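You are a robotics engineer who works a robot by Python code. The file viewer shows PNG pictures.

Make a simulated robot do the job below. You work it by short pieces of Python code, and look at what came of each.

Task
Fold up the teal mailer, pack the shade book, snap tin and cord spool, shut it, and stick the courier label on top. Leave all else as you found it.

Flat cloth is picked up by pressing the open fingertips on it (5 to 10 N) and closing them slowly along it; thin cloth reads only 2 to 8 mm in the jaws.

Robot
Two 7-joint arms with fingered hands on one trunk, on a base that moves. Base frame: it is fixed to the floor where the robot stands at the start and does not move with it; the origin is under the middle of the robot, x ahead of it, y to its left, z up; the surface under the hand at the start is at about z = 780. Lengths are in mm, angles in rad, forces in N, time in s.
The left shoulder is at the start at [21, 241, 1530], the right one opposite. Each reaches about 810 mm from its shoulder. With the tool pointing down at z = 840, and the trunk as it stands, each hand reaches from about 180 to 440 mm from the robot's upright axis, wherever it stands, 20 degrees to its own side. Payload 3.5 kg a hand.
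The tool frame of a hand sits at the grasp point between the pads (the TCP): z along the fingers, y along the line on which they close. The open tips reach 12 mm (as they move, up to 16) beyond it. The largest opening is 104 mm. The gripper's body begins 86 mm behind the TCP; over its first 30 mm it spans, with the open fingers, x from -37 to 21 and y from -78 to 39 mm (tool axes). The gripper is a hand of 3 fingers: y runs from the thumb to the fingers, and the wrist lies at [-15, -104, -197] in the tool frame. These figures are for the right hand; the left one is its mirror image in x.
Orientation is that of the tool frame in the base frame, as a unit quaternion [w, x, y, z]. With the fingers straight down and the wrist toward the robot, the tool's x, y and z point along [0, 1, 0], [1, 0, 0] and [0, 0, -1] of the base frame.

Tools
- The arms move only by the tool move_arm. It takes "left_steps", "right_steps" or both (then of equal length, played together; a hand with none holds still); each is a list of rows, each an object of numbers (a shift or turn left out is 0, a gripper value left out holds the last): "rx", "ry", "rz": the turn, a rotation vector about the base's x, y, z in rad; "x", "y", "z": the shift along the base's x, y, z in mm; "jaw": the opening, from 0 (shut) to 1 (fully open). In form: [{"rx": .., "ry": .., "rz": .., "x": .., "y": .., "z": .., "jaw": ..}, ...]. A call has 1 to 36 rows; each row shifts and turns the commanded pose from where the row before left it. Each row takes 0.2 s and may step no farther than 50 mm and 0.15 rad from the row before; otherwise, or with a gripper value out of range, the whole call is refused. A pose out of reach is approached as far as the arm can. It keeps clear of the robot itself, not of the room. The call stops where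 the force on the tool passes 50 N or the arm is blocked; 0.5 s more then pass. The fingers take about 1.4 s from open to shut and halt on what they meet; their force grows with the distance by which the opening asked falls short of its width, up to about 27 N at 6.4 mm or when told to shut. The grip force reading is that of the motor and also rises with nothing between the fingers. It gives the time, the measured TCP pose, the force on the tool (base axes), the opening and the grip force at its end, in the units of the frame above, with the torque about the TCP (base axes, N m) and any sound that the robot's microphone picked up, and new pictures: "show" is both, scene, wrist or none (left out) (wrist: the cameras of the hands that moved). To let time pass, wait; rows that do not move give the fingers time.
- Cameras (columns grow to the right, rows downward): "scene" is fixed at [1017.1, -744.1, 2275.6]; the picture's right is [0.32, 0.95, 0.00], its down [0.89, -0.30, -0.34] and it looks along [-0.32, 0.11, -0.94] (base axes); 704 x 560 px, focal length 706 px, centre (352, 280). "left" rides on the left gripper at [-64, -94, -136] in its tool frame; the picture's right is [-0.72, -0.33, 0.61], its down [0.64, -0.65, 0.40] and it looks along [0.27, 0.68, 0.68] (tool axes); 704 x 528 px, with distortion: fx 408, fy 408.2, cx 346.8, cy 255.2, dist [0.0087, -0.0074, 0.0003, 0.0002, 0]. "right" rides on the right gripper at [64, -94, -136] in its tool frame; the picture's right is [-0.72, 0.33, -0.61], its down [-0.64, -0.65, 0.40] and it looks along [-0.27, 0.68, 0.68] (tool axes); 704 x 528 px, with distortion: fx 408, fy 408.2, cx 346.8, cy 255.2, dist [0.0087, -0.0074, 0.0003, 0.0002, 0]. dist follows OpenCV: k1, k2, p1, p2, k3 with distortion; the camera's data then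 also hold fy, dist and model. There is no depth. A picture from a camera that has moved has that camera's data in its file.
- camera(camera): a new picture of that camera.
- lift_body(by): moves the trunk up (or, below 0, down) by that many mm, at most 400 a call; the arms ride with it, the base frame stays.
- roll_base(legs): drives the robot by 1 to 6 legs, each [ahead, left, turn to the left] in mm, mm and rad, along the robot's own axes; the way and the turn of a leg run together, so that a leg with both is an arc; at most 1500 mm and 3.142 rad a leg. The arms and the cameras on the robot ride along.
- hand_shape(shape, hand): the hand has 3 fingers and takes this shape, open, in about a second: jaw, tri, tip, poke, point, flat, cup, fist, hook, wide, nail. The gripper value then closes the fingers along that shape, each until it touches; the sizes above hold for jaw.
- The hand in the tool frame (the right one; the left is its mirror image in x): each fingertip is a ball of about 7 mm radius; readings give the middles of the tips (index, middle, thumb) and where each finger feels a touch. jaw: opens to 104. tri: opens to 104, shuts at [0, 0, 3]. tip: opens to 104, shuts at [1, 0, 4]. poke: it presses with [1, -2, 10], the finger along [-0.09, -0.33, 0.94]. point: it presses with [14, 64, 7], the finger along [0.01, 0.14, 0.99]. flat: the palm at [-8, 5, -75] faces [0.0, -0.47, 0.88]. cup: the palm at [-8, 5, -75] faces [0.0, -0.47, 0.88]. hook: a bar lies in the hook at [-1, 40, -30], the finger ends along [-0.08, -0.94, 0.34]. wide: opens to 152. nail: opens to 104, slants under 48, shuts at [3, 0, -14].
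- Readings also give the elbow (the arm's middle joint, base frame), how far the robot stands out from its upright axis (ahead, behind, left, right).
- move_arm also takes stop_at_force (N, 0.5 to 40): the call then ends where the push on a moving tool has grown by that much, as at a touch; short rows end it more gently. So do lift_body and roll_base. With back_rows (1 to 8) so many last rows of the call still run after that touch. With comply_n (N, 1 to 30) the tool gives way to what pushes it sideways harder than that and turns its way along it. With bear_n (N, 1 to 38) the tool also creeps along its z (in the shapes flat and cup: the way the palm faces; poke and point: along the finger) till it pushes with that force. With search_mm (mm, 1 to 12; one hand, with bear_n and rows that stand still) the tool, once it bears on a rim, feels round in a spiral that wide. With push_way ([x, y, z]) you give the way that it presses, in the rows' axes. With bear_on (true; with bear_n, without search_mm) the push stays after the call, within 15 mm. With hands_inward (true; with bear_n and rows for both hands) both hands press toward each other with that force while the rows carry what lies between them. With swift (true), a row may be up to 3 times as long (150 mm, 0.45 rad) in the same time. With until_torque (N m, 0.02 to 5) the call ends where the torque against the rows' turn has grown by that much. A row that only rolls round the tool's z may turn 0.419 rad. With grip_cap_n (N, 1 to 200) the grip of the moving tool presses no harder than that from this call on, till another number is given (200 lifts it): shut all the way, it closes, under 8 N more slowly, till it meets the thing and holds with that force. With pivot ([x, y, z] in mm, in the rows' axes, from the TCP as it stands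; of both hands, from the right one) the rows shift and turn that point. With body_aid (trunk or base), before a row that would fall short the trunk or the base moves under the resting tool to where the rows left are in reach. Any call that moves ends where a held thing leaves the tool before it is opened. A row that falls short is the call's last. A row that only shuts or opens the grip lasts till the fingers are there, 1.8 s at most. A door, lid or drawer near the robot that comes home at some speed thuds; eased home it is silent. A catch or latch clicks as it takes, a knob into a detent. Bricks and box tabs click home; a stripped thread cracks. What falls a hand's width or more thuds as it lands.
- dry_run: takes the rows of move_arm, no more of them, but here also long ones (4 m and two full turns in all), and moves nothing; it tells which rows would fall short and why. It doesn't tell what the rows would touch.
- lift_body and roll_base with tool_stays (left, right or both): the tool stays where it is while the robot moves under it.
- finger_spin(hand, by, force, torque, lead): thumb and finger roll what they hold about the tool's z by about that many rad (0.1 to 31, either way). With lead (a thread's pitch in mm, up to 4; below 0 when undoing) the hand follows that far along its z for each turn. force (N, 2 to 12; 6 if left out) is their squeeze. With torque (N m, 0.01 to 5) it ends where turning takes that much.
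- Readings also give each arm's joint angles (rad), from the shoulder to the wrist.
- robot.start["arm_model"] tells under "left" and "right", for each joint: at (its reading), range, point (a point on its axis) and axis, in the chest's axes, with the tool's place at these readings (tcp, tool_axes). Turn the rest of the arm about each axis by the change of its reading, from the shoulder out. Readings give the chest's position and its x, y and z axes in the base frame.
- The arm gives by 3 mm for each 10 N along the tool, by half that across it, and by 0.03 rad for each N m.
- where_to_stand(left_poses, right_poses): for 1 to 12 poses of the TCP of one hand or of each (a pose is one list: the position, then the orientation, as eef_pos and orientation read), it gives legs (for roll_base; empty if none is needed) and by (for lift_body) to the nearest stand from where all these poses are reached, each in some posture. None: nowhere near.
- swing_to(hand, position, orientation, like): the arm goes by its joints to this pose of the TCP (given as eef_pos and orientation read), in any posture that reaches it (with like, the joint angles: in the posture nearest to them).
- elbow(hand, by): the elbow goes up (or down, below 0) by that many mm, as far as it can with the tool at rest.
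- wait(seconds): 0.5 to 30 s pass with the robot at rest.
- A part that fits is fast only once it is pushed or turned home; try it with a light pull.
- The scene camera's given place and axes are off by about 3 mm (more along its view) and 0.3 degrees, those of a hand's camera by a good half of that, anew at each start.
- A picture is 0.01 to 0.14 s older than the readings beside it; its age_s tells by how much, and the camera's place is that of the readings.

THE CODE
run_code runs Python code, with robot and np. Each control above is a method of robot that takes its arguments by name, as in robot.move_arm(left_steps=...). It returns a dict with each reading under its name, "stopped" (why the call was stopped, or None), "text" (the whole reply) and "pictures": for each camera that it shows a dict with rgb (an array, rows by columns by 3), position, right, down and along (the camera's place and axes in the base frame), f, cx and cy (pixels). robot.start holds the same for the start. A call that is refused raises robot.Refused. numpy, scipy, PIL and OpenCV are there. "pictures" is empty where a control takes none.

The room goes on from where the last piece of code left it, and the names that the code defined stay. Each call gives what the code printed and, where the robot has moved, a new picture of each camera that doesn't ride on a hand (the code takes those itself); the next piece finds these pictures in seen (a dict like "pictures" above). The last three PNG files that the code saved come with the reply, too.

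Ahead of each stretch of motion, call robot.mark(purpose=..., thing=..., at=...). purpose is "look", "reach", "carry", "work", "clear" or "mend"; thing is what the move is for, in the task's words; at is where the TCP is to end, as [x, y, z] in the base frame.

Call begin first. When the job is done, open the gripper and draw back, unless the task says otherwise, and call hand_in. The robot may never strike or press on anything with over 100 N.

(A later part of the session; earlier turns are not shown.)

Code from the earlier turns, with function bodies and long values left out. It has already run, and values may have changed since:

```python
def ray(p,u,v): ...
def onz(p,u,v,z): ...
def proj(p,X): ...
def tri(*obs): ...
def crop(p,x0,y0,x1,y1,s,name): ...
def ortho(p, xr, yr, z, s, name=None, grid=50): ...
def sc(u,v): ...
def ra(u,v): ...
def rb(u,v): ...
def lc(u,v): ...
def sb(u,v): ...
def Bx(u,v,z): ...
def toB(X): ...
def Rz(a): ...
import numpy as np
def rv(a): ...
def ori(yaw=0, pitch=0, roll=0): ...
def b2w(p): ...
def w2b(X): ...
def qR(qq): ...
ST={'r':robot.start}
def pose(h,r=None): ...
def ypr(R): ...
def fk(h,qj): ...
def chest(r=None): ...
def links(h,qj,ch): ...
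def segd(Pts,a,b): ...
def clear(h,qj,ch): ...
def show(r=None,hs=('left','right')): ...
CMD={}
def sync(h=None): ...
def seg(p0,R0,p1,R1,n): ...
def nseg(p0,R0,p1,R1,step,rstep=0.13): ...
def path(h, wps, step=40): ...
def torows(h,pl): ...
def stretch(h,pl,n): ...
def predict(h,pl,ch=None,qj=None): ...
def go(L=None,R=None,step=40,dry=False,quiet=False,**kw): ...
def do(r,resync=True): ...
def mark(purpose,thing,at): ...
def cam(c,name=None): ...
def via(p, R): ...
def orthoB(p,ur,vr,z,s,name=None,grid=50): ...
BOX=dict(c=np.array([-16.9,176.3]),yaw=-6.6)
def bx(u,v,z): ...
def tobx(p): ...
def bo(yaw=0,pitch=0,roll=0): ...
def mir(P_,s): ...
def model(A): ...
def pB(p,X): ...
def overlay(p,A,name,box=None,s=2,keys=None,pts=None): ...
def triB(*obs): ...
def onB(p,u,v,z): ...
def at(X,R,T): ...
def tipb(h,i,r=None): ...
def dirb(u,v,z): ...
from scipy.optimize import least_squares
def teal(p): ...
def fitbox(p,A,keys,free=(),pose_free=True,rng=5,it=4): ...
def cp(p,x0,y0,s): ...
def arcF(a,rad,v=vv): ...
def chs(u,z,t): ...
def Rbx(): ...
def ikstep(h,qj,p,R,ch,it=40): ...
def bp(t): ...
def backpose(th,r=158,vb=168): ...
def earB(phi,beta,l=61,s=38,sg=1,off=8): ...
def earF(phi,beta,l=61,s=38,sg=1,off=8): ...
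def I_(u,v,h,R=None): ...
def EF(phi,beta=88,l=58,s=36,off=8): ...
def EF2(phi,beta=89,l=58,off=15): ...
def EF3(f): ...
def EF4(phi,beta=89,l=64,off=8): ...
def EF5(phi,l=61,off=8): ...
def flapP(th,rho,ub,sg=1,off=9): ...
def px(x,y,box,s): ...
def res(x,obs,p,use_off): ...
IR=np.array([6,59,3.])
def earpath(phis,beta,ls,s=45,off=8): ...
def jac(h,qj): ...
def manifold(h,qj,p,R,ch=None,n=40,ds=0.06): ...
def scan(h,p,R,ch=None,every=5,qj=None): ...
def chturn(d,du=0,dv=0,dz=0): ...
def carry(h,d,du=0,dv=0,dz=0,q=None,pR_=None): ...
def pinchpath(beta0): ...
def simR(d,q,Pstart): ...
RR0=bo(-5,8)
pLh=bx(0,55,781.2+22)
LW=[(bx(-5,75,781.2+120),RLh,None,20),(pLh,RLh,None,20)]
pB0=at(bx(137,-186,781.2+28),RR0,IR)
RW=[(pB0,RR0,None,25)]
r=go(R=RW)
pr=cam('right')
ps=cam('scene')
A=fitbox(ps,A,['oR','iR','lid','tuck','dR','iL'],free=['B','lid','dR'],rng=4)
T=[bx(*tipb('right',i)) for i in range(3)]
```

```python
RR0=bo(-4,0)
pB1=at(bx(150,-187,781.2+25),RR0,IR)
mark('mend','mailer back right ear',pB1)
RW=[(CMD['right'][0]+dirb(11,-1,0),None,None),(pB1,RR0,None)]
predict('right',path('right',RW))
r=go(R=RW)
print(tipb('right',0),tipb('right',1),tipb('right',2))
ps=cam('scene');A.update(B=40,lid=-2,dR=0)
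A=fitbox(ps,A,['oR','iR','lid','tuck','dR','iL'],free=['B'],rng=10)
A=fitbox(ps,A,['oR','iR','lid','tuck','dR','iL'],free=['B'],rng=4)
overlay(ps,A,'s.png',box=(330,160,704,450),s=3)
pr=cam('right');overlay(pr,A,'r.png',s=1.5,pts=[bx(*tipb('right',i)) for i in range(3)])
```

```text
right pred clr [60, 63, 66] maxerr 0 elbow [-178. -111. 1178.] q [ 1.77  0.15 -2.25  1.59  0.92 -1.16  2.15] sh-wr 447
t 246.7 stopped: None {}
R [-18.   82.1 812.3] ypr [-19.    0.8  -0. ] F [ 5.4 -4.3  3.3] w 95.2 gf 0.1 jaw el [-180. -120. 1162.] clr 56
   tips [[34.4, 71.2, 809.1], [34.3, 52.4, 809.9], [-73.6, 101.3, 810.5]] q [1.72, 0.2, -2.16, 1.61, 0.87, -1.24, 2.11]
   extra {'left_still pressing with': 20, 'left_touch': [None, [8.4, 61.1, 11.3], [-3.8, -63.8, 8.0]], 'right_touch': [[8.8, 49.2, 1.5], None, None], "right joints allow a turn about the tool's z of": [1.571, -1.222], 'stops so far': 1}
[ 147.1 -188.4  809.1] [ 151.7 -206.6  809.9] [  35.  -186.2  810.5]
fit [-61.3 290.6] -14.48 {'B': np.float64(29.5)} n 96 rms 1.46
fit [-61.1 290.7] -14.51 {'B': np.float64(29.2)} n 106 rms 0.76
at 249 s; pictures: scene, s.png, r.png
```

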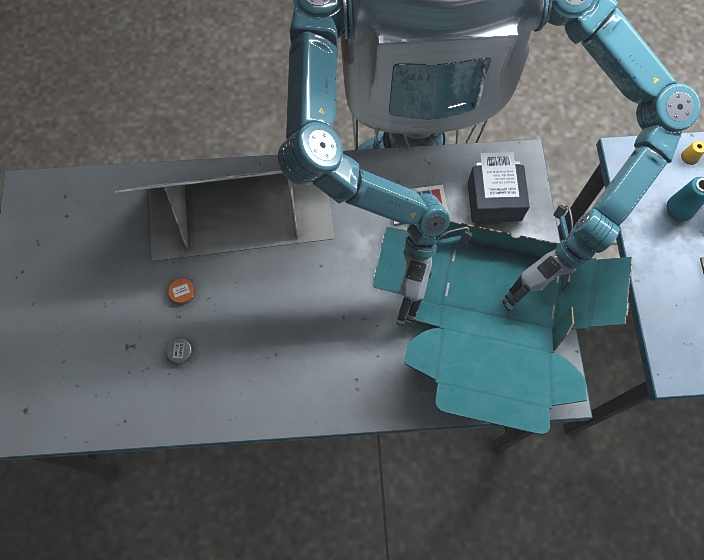

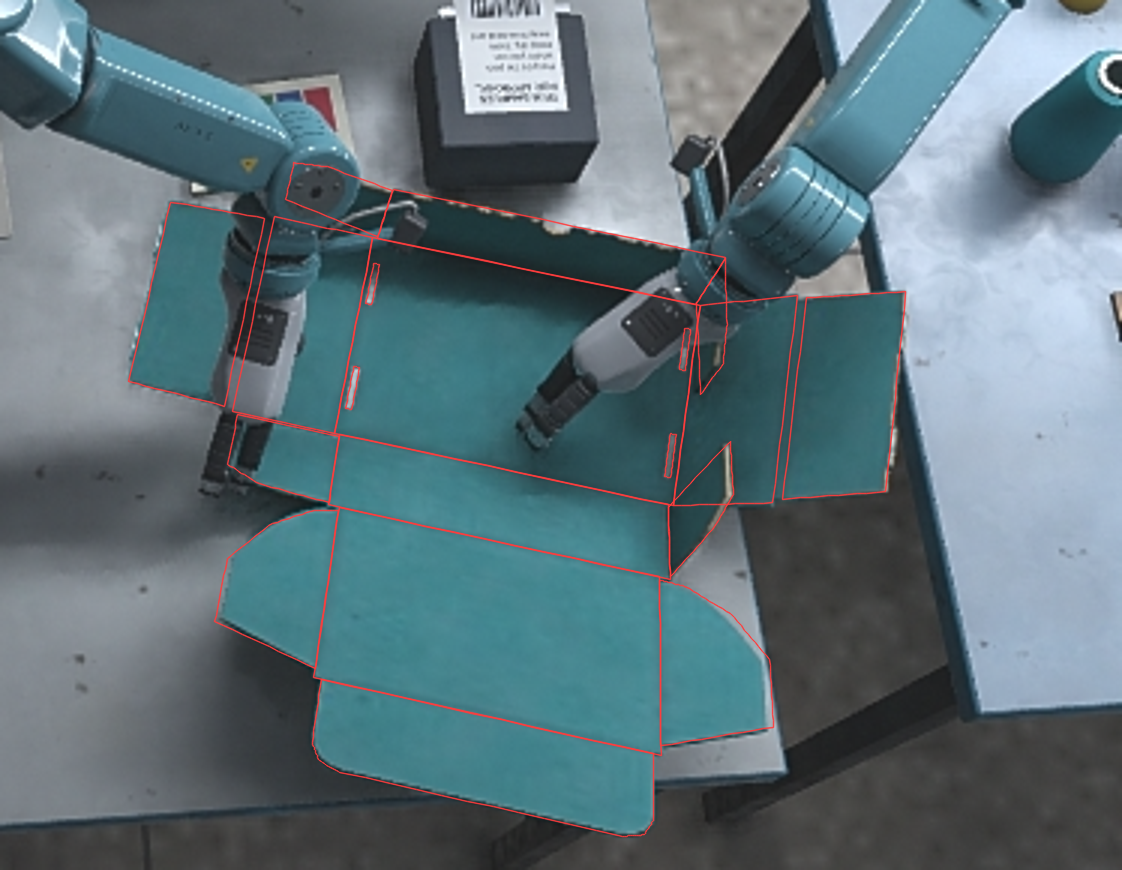

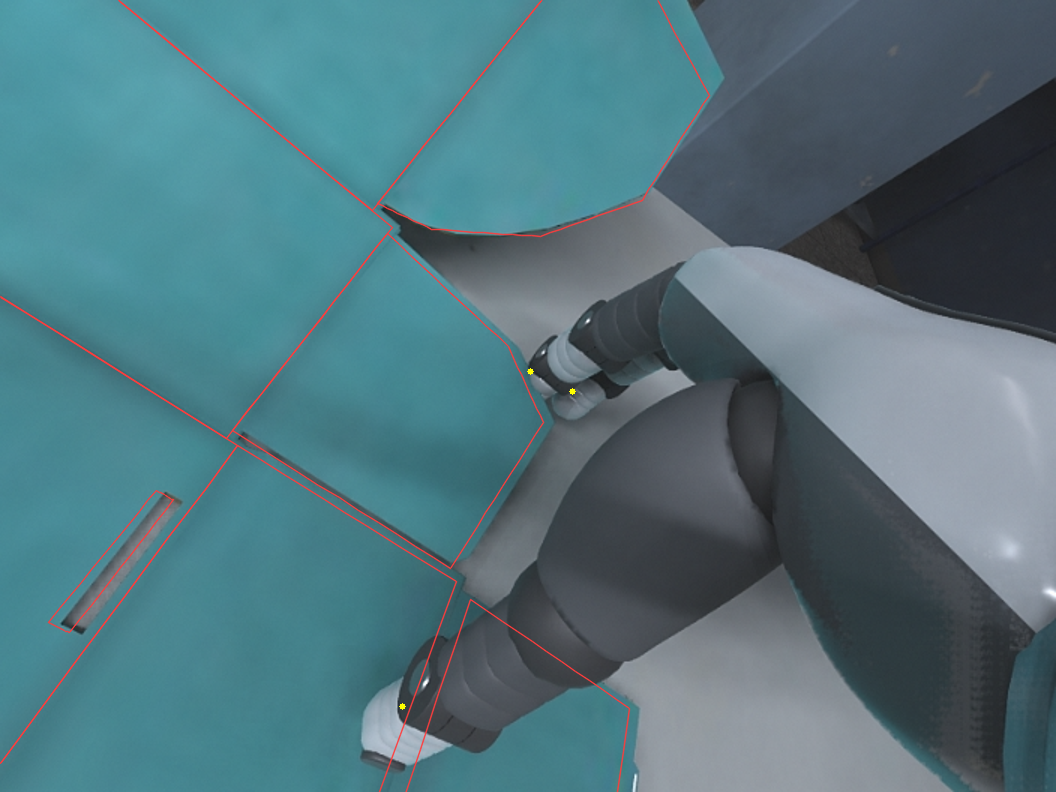

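```python
print(ST['r']['right_fingertips'])
IR=np.array([6,55,3.])
RR1=bo(-4,-12)
pB2=at(bx(160,-190,781.2+26),RR1,IR)
mark('mend','mailer back right ear',pB2)
RW=[(CMD['right'][0]+dirb(13,-3,2),None,None),(pB2,RR1,None)]
predict('right',path('right',RW))
r=go(R=RW)
print(r['right_fingertips'],tipb('right',0),tipb('right',1),tipb('right',2))
ps=cam('scene');A.update(B=35,lid=-2,dR=0)
A=fitbox(ps,A,['oR','iR','lid','tuck','dR','iL'],free=['B'],rng=10)
A=fitbox(ps,A,['oR','iR','lid','tuck','dR','iL'],free=['B'],rng=4)
overlay(ps,A,'s.png',box=(330,160,704,450),s=3)
pr=cam('right');overlay(pr,A,'r.png',s=1.5,pts=[bx(*tipb('right',i)) for i in range(3)])
```

```text
[[6.7, 53.1, 3.9], [-11.1, 59.1, 3.2], [0.0, -58.8, 1.0]]
right pred clr [56, 64, 70] maxerr 0 elbow [-179. -137. 1169.] q [ 1.73  0.25 -2.09  1.44  1.16 -1.1   1.78] sh-wr 474
t 250.9 stopped: None {}
R [ -7.3  76.5 822.7] ypr [-18.7 -11.7  -0.2] F [-0.1 -0.7  0. ] w 95.7 gf 0.0 jaw el [-178. -140. 1157.] clr 62
   tips [[48.8, 64.9, 807.6], [43.4, 47.6, 807.6], [-62.0, 95.0, 833.6]] q [1.69, 0.27, -2.02, 1.45, 1.12, -1.16, 1.76]
   extra {'left_still pressing with': 20, 'left_touch': [None, [9.4, 61.7, 10.6], [-3.3, -64.8, 8.2]], "right joints allow a turn about the tool's z of": [1.047, -0.873], 'stops so far': 1}
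[[7.1, 58.7, 3.2], [-11.1, 59.1, 3.2], [0.0, -58.8, 1.0]] [ 163.  -191.   807.6] [ 162.1 -209.2  807.6] [  48.2 -189.7  833.6]
fit [-61.2 290.5] -14.48 {'B': np.float64(32.6)} n 96 rms 1.43
fit [-61.  290.5] -14.54 {'B': np.float64(32.6)} n 92 rms 0.64
at 253 s; pictures: scene, s.png, r.png
```

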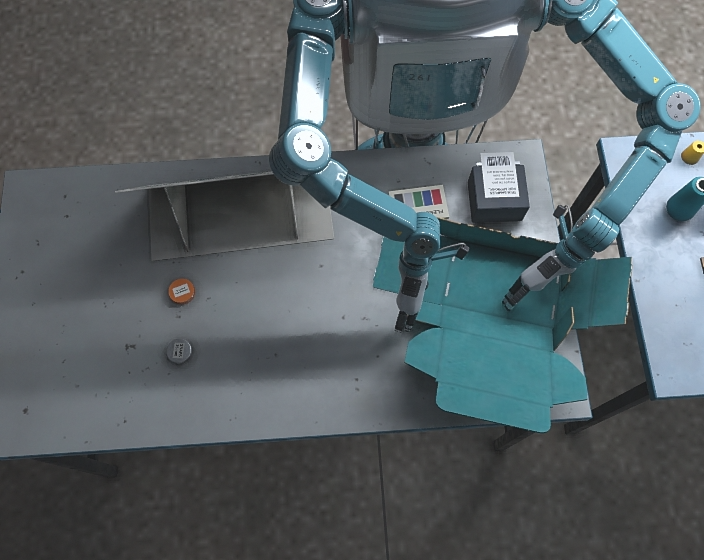

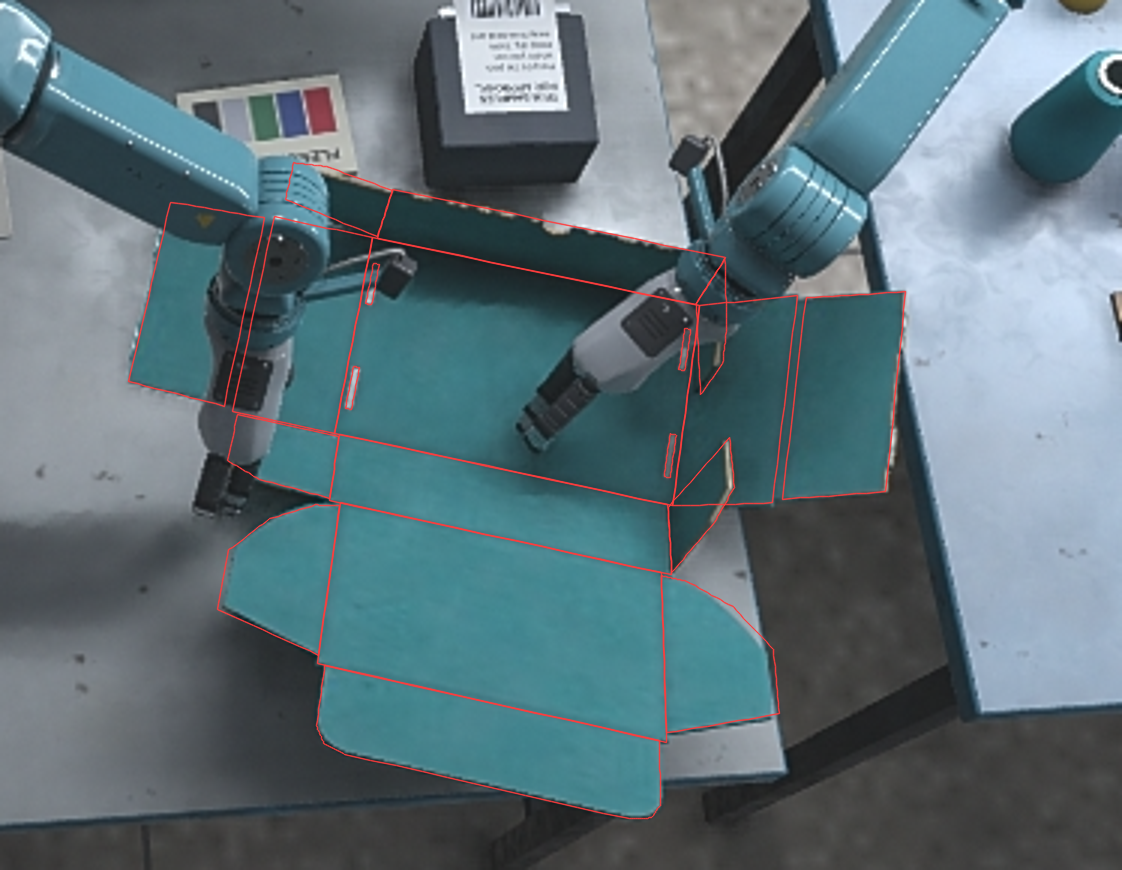

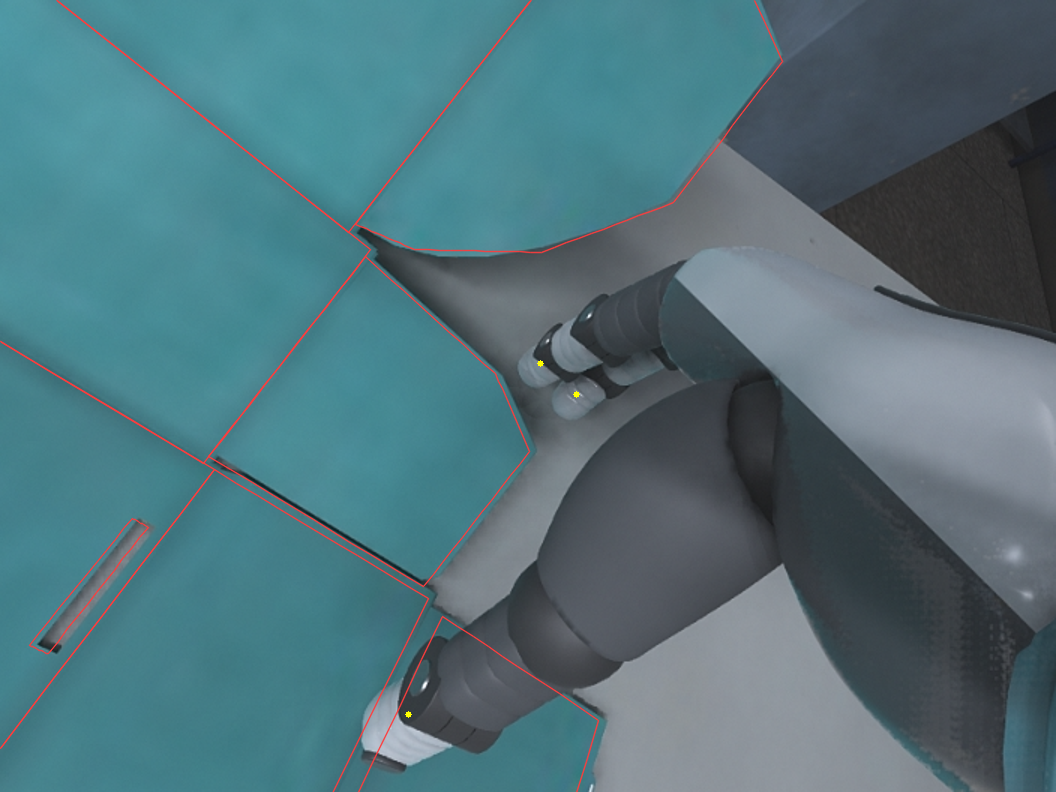

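```python
IR=np.array([7,58.7,3.2])
P_=[(bx(149,-187,781.2+16),-12),(bx(136,-186,781.2+18),-12),(bx(124,-185,781.2+30),-12)]
for f,l,pt in [(25,61,-12),(40,59,-11),(55,58,-9),(70,58,-6),(85,58,-3),(100,58,0),(115,58,0),(128,58,0),(140,58,0)]:
    P_.append((bx(*earB(f,42,l,43 if f<100 else 43-(f-100)*0.25,-1,8)),pt))
RW=[(at(X,bo(-4,pt),IR),bo(-4,pt),None) for X,pt in P_]
d=go(R=RW,dry=True)
mark('work','mailer back right ear',RW[6][0])
r=go(R=RW[:7],stop_at_force=7)
print(r['right_fingertips'],tipb('right',0),r.get('right_touch'))
ps=cam('scene');A.update(B=45,eBR=70)
A=fitbox(ps,A,['oR','iR','lid','tuck','dR','iL'],free=['B'],rng=12)
A=fitbox(ps,A,['oR','iR','lid','tuck','dR','iL'],free=['B'],rng=4)
overlay(ps,A,'s.png',box=(330,160,704,450),s=3)
pr=cam('right');overlay(pr,A,'r.png',s=1.5,pts=[bx(*tipb('right',i)) for i in range(3)])
```

```text
right pred clr [56, 56, 61, 65, 71, 77, 82, 84, 83, 81, 78, 76] maxerr 0 elbow [-187.  -31. 1156.] q [ 1.69 -0.11 -2.02  1.46  0.99 -1.42  2.13] sh-wr 471
12 rows; every row is in reach
right fingertips at the last pose, as now bent (base frame): [[637.0, -360.0, 837.0], [626.0, -375.0, 836.0], [537.0, -297.0, 839.0]]
t 260.7 stopped: None {}
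R [-82.3 135.7 860.5] ypr [-18.6  -6.    0.1] F [ 0.6 -1.4  0.6] w 94.7 gf 0.0 jaw el [-173. -109. 1180.] clr 83
   tips [[-35.4, 126.6, 850.5], [-30.4, 106.5, 851.1], [-137.8, 154.4, 865.6]] q [1.78, 0.15, -2.0, 1.75, 1.05, -1.4, 2.12]
   extra {'left_still pressing with': 20, 'left_touch': [None, [9.7, 62.1, 10.9], [-4.6, -63.0, 8.0]], 'right_touch': [[11.4, 45.0, -9.2], None, None], "right joints allow a turn about the tool's z of": [1.745, -1.222], 'stops so far': 1}
[[6.4, 48.1, 5.0], [-11.1, 59.1, 3.2], [0.0, -58.8, 1.0]] [  66.  -152.2  850.5] [[11.4, 45.0, -9.2], None, None]
fit [-61.3 290.5] -14.79 {'B': np.float64(45.0)} n 43 rms 2.58
fit [-61.  289.4] -14.7 {'B': np.float64(45.0)} n 44 rms 1.08
at 263 s; pictures: scene, s.png, r.png
```

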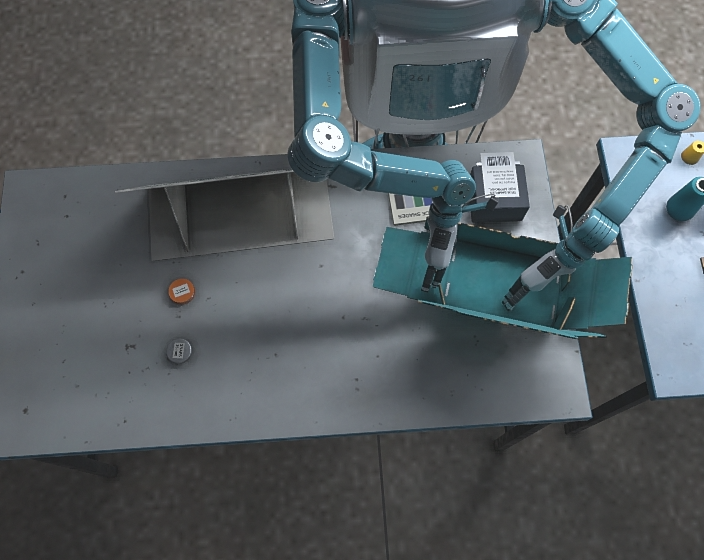

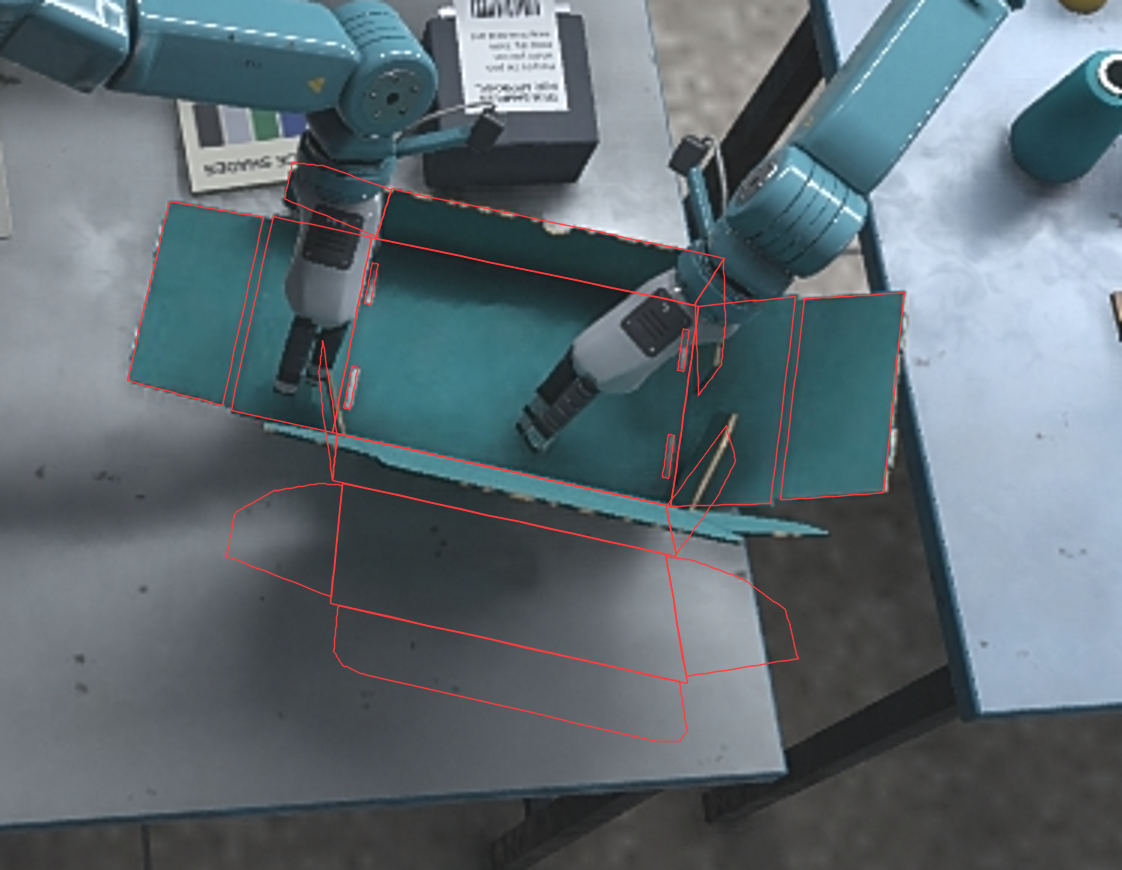

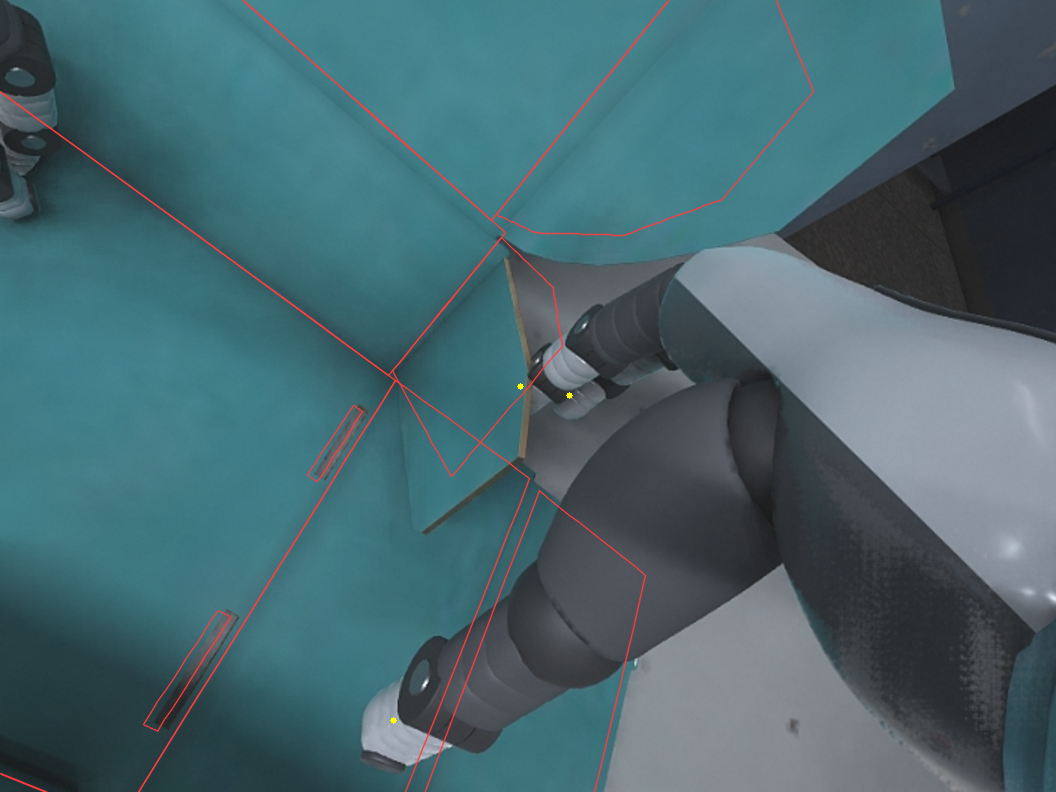

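```python
BOX.update(c=np.array([-61.1,290.4]),yaw=-14.6)
def fitpts(p,obs,free,A,off=True,w=0.5):
    def res(x):
        A2=dict(A,**{f:x[i] for i,f in enumerate(free)});M=model(A2);o=x[len(free):] if off else np.zeros(3);out=[]
        for (k,i),uv in obs: out+=list(pB(p,M[k][i]+dirb(*o))[0]-uv)
        return np.array(out+(list(w*o) if off else []))
    s=least_squares(res,[A.get(f,0) for f in free]+([0,0,0] if off else []));print(dict(zip(free+['du','dv','dz'],s.x.round(1))),s.fun.round(1))
    return dict(A,**{f:s.x[i] for i,f in enumerate(free)})
f=lambda x,y,s=1.5:px(x,y,(0,0),s)
A.update(B=70,eBR=60)
A=fitpts(pr,[(('eBR',1),f(425,533)),(('eBR',2),f(523,458)),(('eBR',4),f(506,257)),(('eBR',0),f(397,380))],['B','eBR'],A)
overlay(ps,A,'s.png',box=(330,160,704,450),s=3)
overlay(pr,A,'r.png',s=1.5)
print(np.array([tobx(x)-[0,0,781.2] for x in model(A)['eBR']]).round(1));print(np.array([tobx(x)-[0,0,781.2] for x in model(A)['dR']]).round(1))
```

```text
{'B': np.float64(68.8), 'eBR': np.float64(63.7), 'du': np.float64(2.4), 'dv': np.float64(-3.9), 'dz': np.float64(-2.7)} [-1.9  3.1  1.9 -1.5 -0.5  2.  -0.1 -4.3  1.2 -2.  -1.3]
[[  81.9 -122.5    2.3]
 [  18.  -156.4   27.1]
 [  38.1 -156.4   78.9]
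 [  63.7 -145.4   82.9]
 [ 108.  -122.5   69.5]]
[[ 110.  -115.    74.5]
 [ 112.  -132.    79.1]
 [ 121.5 -162.   101.2]
 [ 137.2 -186.   138. ]
 [ 160.1 -186.   191.3]
 [ 168.4 -115.   210.6]]
at 263 s; pictures: s.png, r.png
```

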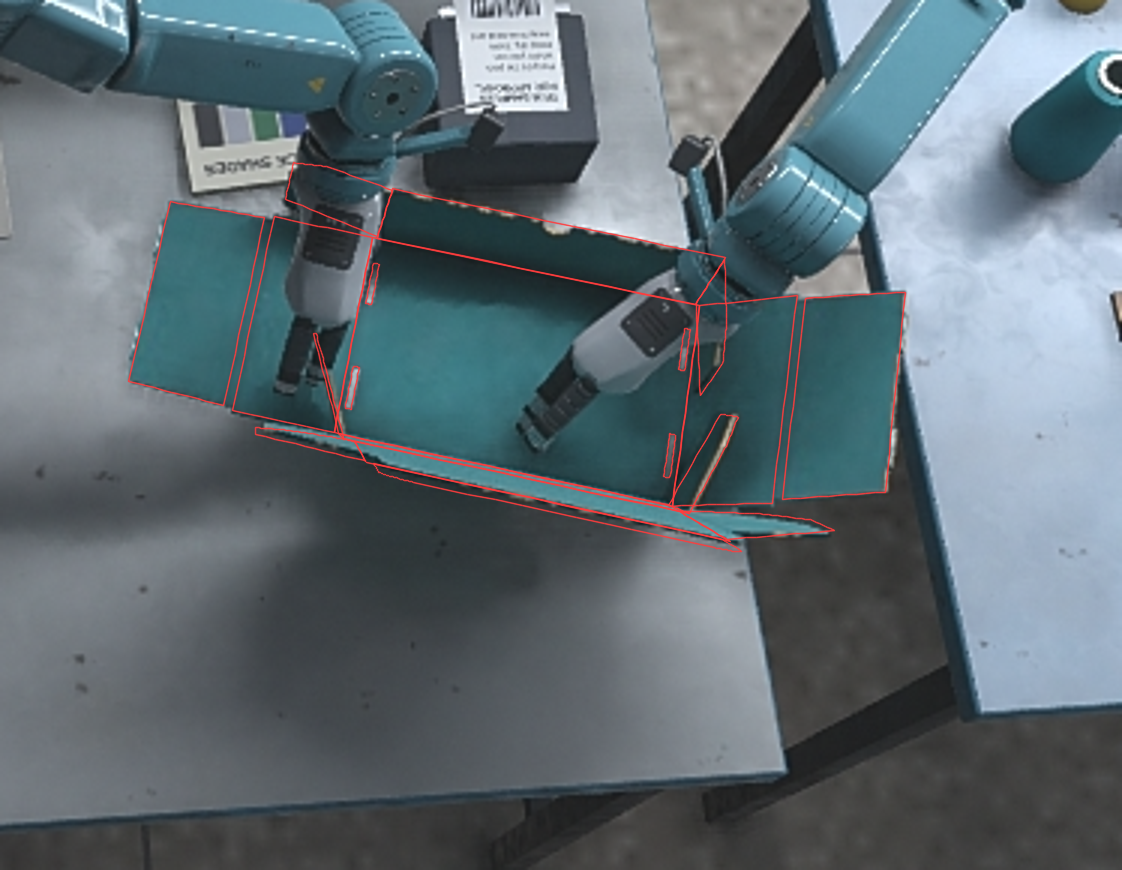

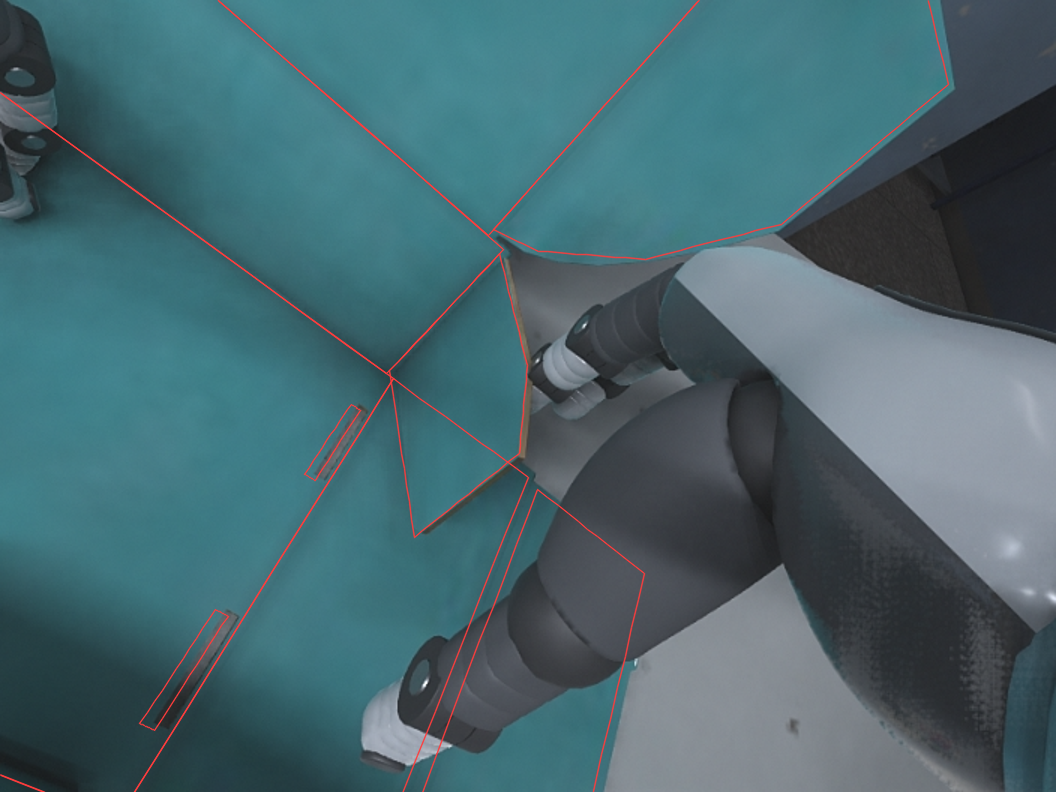

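```python
def FT(j,h='right'): return np.array([-2.5 if h=='right' else 2.5,7+52*j,3.5])
p0,R0_=CMD['right'];F0=tobx(p0+R0_@FT(1));print(F0)
F1=np.array([53,-154,781.2+44])
RW=[]
n=13
for i in range(1,n+1):
    t=min(1,i/8);j=max(0,1-i/12)
    R_=bo(-4-50*t,-6*(1-t));X=bx(*(F0+(F1-F0)*t))
    RW.append((at(X,R_,FT(j)),R_,j))
d=go(R=RW,dry=True)
if 'every row is in reach' in d['text']:
    mark('reach','mailer back right ear',RW[-1][0])
    r=go(R=RW+[(None,None,0)],grip_cap_n=27)
    print(r['right_fingertips'],tipb('right',0),tipb('right',1),tipb('right',2),r.get('right_touch'))
    ps=cam('scene');overlay(ps,A,'s.png',box=(330,160,704,450),s=3)
    pr=cam('right');overlay(pr,A,'r.png',s=1.5,pts=[bx(*tipb('right',i)) for i in range(3)])
```

```text
[  78.09805512 -159.12245128  848.11254407]
right pred clr [80, 75, 71, 68, 66, 66, 66, 68, 66, 64, 63, 61, 61] maxerr 0 elbow [-194.  -16. 1128.] q [ 1.59 -0.15 -1.95  1.1   1.25 -1.73  2.56] sh-wr 525
13 rows; every row is in reach
right fingertips at the last pose, as now bent (base frame): [[590.0, -449.0, 825.0], [574.0, -461.0, 826.0], [576.0, -342.0, 829.0]]
t 268.5 stopped: None {}
R [-51.3 134.9 831.4] ypr [-68.4  -0.   -0.1] F [-1.9 -0.8  4.7] w 13.2 gf 26.9 jaw el [-196.  -28. 1089.] clr 29
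   tips [[-40.3, 122.1, 829.8], [-56.5, 119.0, 826.7], [-48.2, 132.4, 834.0]] q [1.43, -0.1, -1.69, 1.11, 0.96, -1.89, 2.48]
   extra {'left_mean force': [-0.78, 1.64, 19.68], 'left_still pressing with': 20, 'left_touch': [None, [9.1, 61.9, 11.0], [-4.3, -63.0, 8.1]], 'right_mean force': [-0.64, 0.17, 2.25], 'right_touch': [[5.8, 12.1, -0.4], [-11.0, 9.2, 1.9], [2.3, 7.9, -2.0]], "right joints allow a turn about the tool's z of": [0.524, -2.269], 'stops so far': 1}
[[5.6, 15.9, 1.6], [-10.6, 12.8, 4.7], [2.0, 3.4, -2.6]] [  62.6 -157.6  829.8] [  47.6 -164.7  826.7] [  52.3 -149.6  834. ] [[5.8, 12.1, -0.4], [-11.0, 9.2, 1.9], [2.3, 7.9, -2.0]]
at 270 s; pictures: scene, s.png, r.png
```

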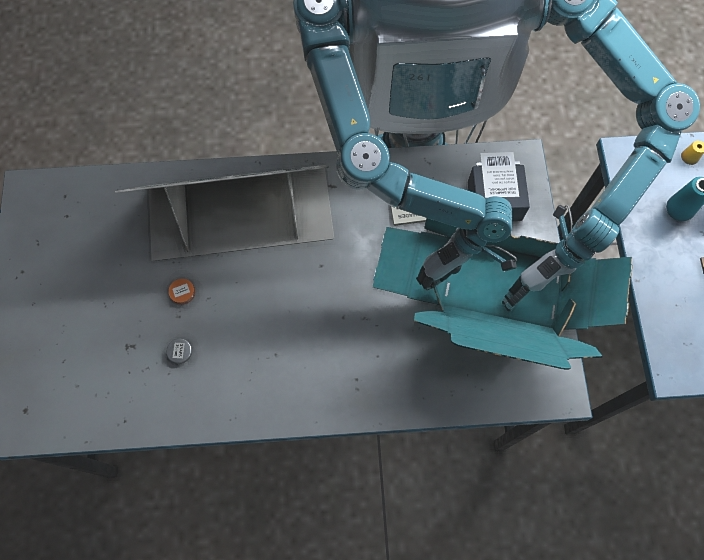

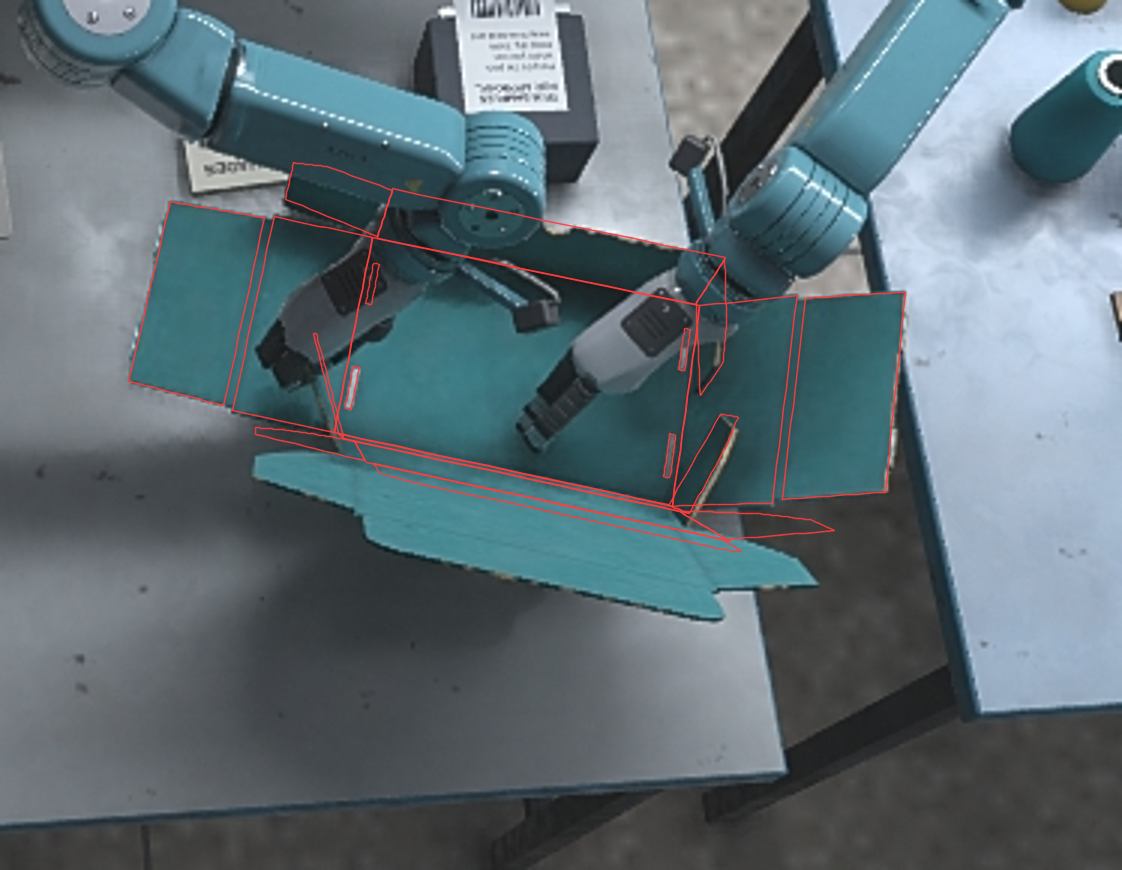

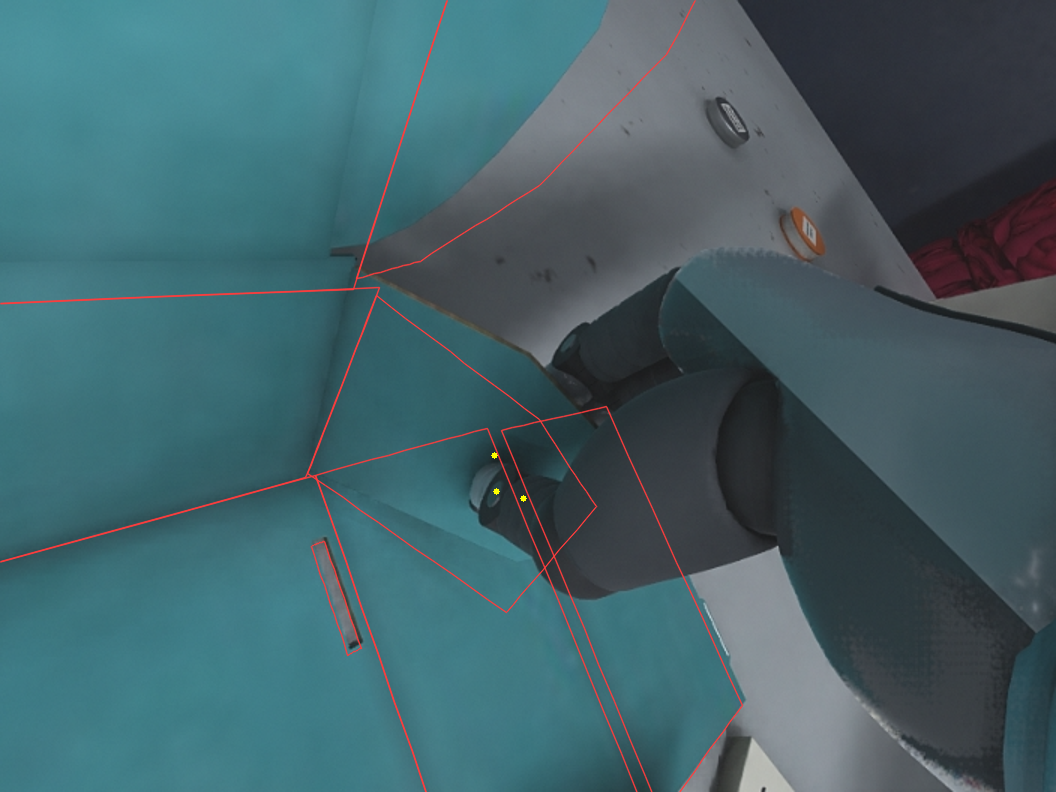

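```python
A.update(B=58,eBR=57)
A=fitpts(pr,[(('eBR',1),f(518,562)),(('eBR',3),f(534,358)),(('eBR',4),f(352,264)),(('eBR',0),f(311,474))],['B','eBR'],A)
scan('right',*CMD['right'],every=3)
p0,R0_=CMD['right'];PIN=np.array([0,8,0.]);X0=p0+R0_@PIN;print(tobx(X0)-[0,0,781.2])
Hh=bx(81,0,781.2);ax=dirb(0,-1,0)
def arcW(dbeta,roll,n=8):
    out=[]
    for i in range(1,n+1):
        t=i/n;X=Hh+rv(ax*np.radians(dbeta*t))@(X0-Hh);R_=rv(R0_[:,1]*np.radians(roll*t))@R0_
        out.append((at(X,R_,PIN),R_,None))
    return out
m=manifold('right',ST['r']['right_joint angles'],p0,R0_);qh=min(m,key=lambda x:abs(links('right',x[0],chest())['el'][2]-1175))[0]
for roll in (0,15,25):
    W=arcW(88-A['B'],roll);print(roll,tobx(W[-1][0])-[0,0,781.2],ypr(W[-1][1]));q=predict('right',path('right',W),qj=qh);print({k:(tobx(v)-[0,0,781.2]).round() for k,v in links('right',q,chest()).items()})
```

```text
{'B': np.float64(60.7), 'eBR': np.float64(54.9), 'du': np.float64(1.1), 'dv': np.float64(0.1), 'dz': np.float64(0.2)} [ 5.   0.9 -2.4 -0.2  1.3  2.6 -3.7 -3.7  0.6  0.1  0.1]
  el [-212.   36. 1198.] wr [-101.  227. 1026.] clr 135 e 0 [ 1.87 -0.37 -2.5   1.1   1.86 -1.34  2.56]
  el [-205.   24. 1188.] wr [-101.  227. 1026.] clr 123 e 0 [ 1.83 -0.32 -2.41  1.1   1.75 -1.41  2.58]
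  el [-200.   13. 1177.] wr [-101.  227. 1026.] clr 110 e 0 [ 1.78 -0.27 -2.3   1.1   1.63 -1.48  2.59]
  el [-197.    3. 1164.] wr [-101.  227. 1026.] clr 97 e 0 [ 1.72 -0.23 -2.2   1.1   1.52 -1.56  2.59]
  el [-195.   -6. 1150.] wr [-101.  227. 1026.] clr 83 e 0 [ 1.67 -0.19 -2.1   1.1   1.41 -1.63  2.58]
  el [-194.  -13. 1135.] wr [-101.  227. 1026.] clr 68 e 0 [ 1.61 -0.16 -2.    1.1   1.3  -1.7   2.57]
  el [-195.  -19. 1120.] wr [-101.  227. 1026.] clr 54 e 0 [ 1.55 -0.14 -1.9   1.1   1.19 -1.76  2.54]
  el [-197.  -24. 1105.] wr [-101.  227. 1026.] clr 41 e 0 [ 1.49 -0.12 -1.79  1.1   1.07 -1.82  2.51]
  el [-201.  -26. 1090.] wr [-101.  227. 1026.] clr 29 e 0 [ 1.42 -0.11 -1.69  1.1   0.96 -1.88  2.47]
  el [-206.  -28. 1075.] wr [-101.  227. 1026.] clr 20 e 0 [ 1.36 -0.11 -1.59  1.1   0.84 -1.93  2.43]
  el [-211.  -28. 1061.] wr [-101.  227. 1026.] clr 15 e 0 [ 1.3  -0.11 -1.49  1.1   0.72 -1.98  2.38]
  el [-211.  -28. 1061.] wr [-101.  227. 1026.] clr 15 e 0 [ 1.3  -0.11 -1.49  1.1   0.72 -1.98  2.38]
[  55.61032774 -153.33955386   47.5       ]
0 [  31.96915497 -146.86741791   30.59189368] [-68.6  -0.    0. ]
right pred clr [110, 110, 110, 110, 109, 109, 108, 107] maxerr 0 elbow [-202.   18. 1169.] q [ 1.75 -0.29 -2.32  1.13  1.62 -1.47  2.65] sh-wr 520
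{'sh': array([-307., -486.,  398.]), 'el': array([ -68., -300.,  388.]), 'wr': array([-42., -71., 228.]), 'tcp': array([  32., -147.,   31.]), 'cam': array([ 28., -33., 167.]), 'palm': array([  14., -135.,  131.])}
15 [  31.96915497 -146.86741791   30.59189368] [-68.6  -0.   15. ]
right pred clr [112, 113, 114, 115, 116, 117, 117, 103] maxerr 1 elbow [-1.950e+02 -1.000e+00  1.176e+03] q [ 1.77 -0.22 -2.3   1.4   1.36 -1.43  3.  ] sh-wr 480
{'sh': array([-307., -486.,  398.]), 'el': array([ -56., -316.,  395.]), 'wr': array([ -82., -101.,  217.]), 'tcp': array([  31., -147.,   30.]), 'cam': array([ -4., -53., 176.]), 'palm': array([  -7., -150.,  125.])}
25 [  31.96915497 -146.86741791   30.59189368] [-68.6  -0.   25. ]
right pred clr [113, 115, 117, 119, 107, 52, 13, -9] maxerr 1 elbow [-200.  -65. 1069.] q [ 1.37  0.01 -1.84  1.52  0.69 -1.84  3.  ] sh-wr 460
{'sh': array([-307., -486.,  398.]), 'el': array([ -45., -379.,  288.]), 'wr': array([-108., -119.,  203.]), 'tcp': array([  32., -147.,   31.]), 'cam': array([-23., -70., 181.]), 'palm': array([ -20., -160.,  118.])}
at 270 s; pictures: none, as the robot has not moved
```

```python
mark('work','mailer back wall',bx(32,-147,812))
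r=robot.elbow(hand='right',by=85);ST['r']=r;show(r,('right',))
p0,R0_=CMD['right'];X0=p0+R0_@PIN
W=arcW(87-A['B'],5,n=6)
r=go(R=W,stop_at_force=14,grip_cap_n=16)
print(r['right_fingertips'],r.get('right_touch'),r['right_moment'])
A.update(B=87,eBL=85)
ps=cam('scene');overlay(ps,A,'s.png',box=(330,160,704,450),s=3)
pr=cam('right');overlay(pr,A,'r.png',s=1.5,pts=[bx(*tipb('right',i)) for i in range(3)])
pl=cam('left');overlay(pl,A,'l.png',s=1.5)
```

```text
t 271.1 stopped: None {}
R [-49.2 135.4 832.8] ypr [-68.3   0.2   0.1] F [-2.2 -0.8  6.7] w 10.0 gf 27.4 jaw el [-196.    8. 1171.] clr 104
   tips [[-38.0, 122.3, 831.0], [-55.2, 120.3, 828.4], [-46.5, 132.6, 834.8]] q [1.76, -0.24, -2.24, 1.11, 1.57, -1.53, 2.59]
   extra {'left_still pressing with': 20, 'left_touch': [None, [8.3, 62.6, 11.7], [-5.5, -62.5, 8.3]], 'right_touch': [[6.2, 12.1, 0.9], [-10.4, 8.9, 4.3], [2.4, 9.5, -1.4]], 'stops so far': 1}
t 272.9 stopped: None {}
R [-67.8 141.1 816.2] ypr [-68.4   0.1   5.3] F [-1.1  1.1  4.9] w 10.0 gf 16.7 jaw el [-193.  -12. 1145.] clr 78
   tips [[-56.5, 128.0, 814.8], [-73.4, 127.0, 809.4], [-65.0, 140.4, 816.5]] q [1.66, -0.17, -2.11, 1.24, 1.34, -1.61, 2.77]
   extra {'left_still pressing with': 20, 'left_touch': [None, [8.6, 62.5, 10.8], [-4.1, -62.9, 7.5]], 'right_touch': [None, [-9.7, 7.4, 5.5], [2.1, 6.0, -0.5]], "right joints allow a turn about the tool's z of": [0.698, -4.363], 'stops so far': 1}
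[[5.6, 16.3, 1.9], [-10.9, 11.0, 5.8], [2.4, 1.7, -0.1]] [None, [-9.7, 7.4, 5.5], [2.1, 6.0, -0.5]] [-0.09, -0.07, 0.1]
at 275 s; pictures: scene, s.png, r.png, l.png
```

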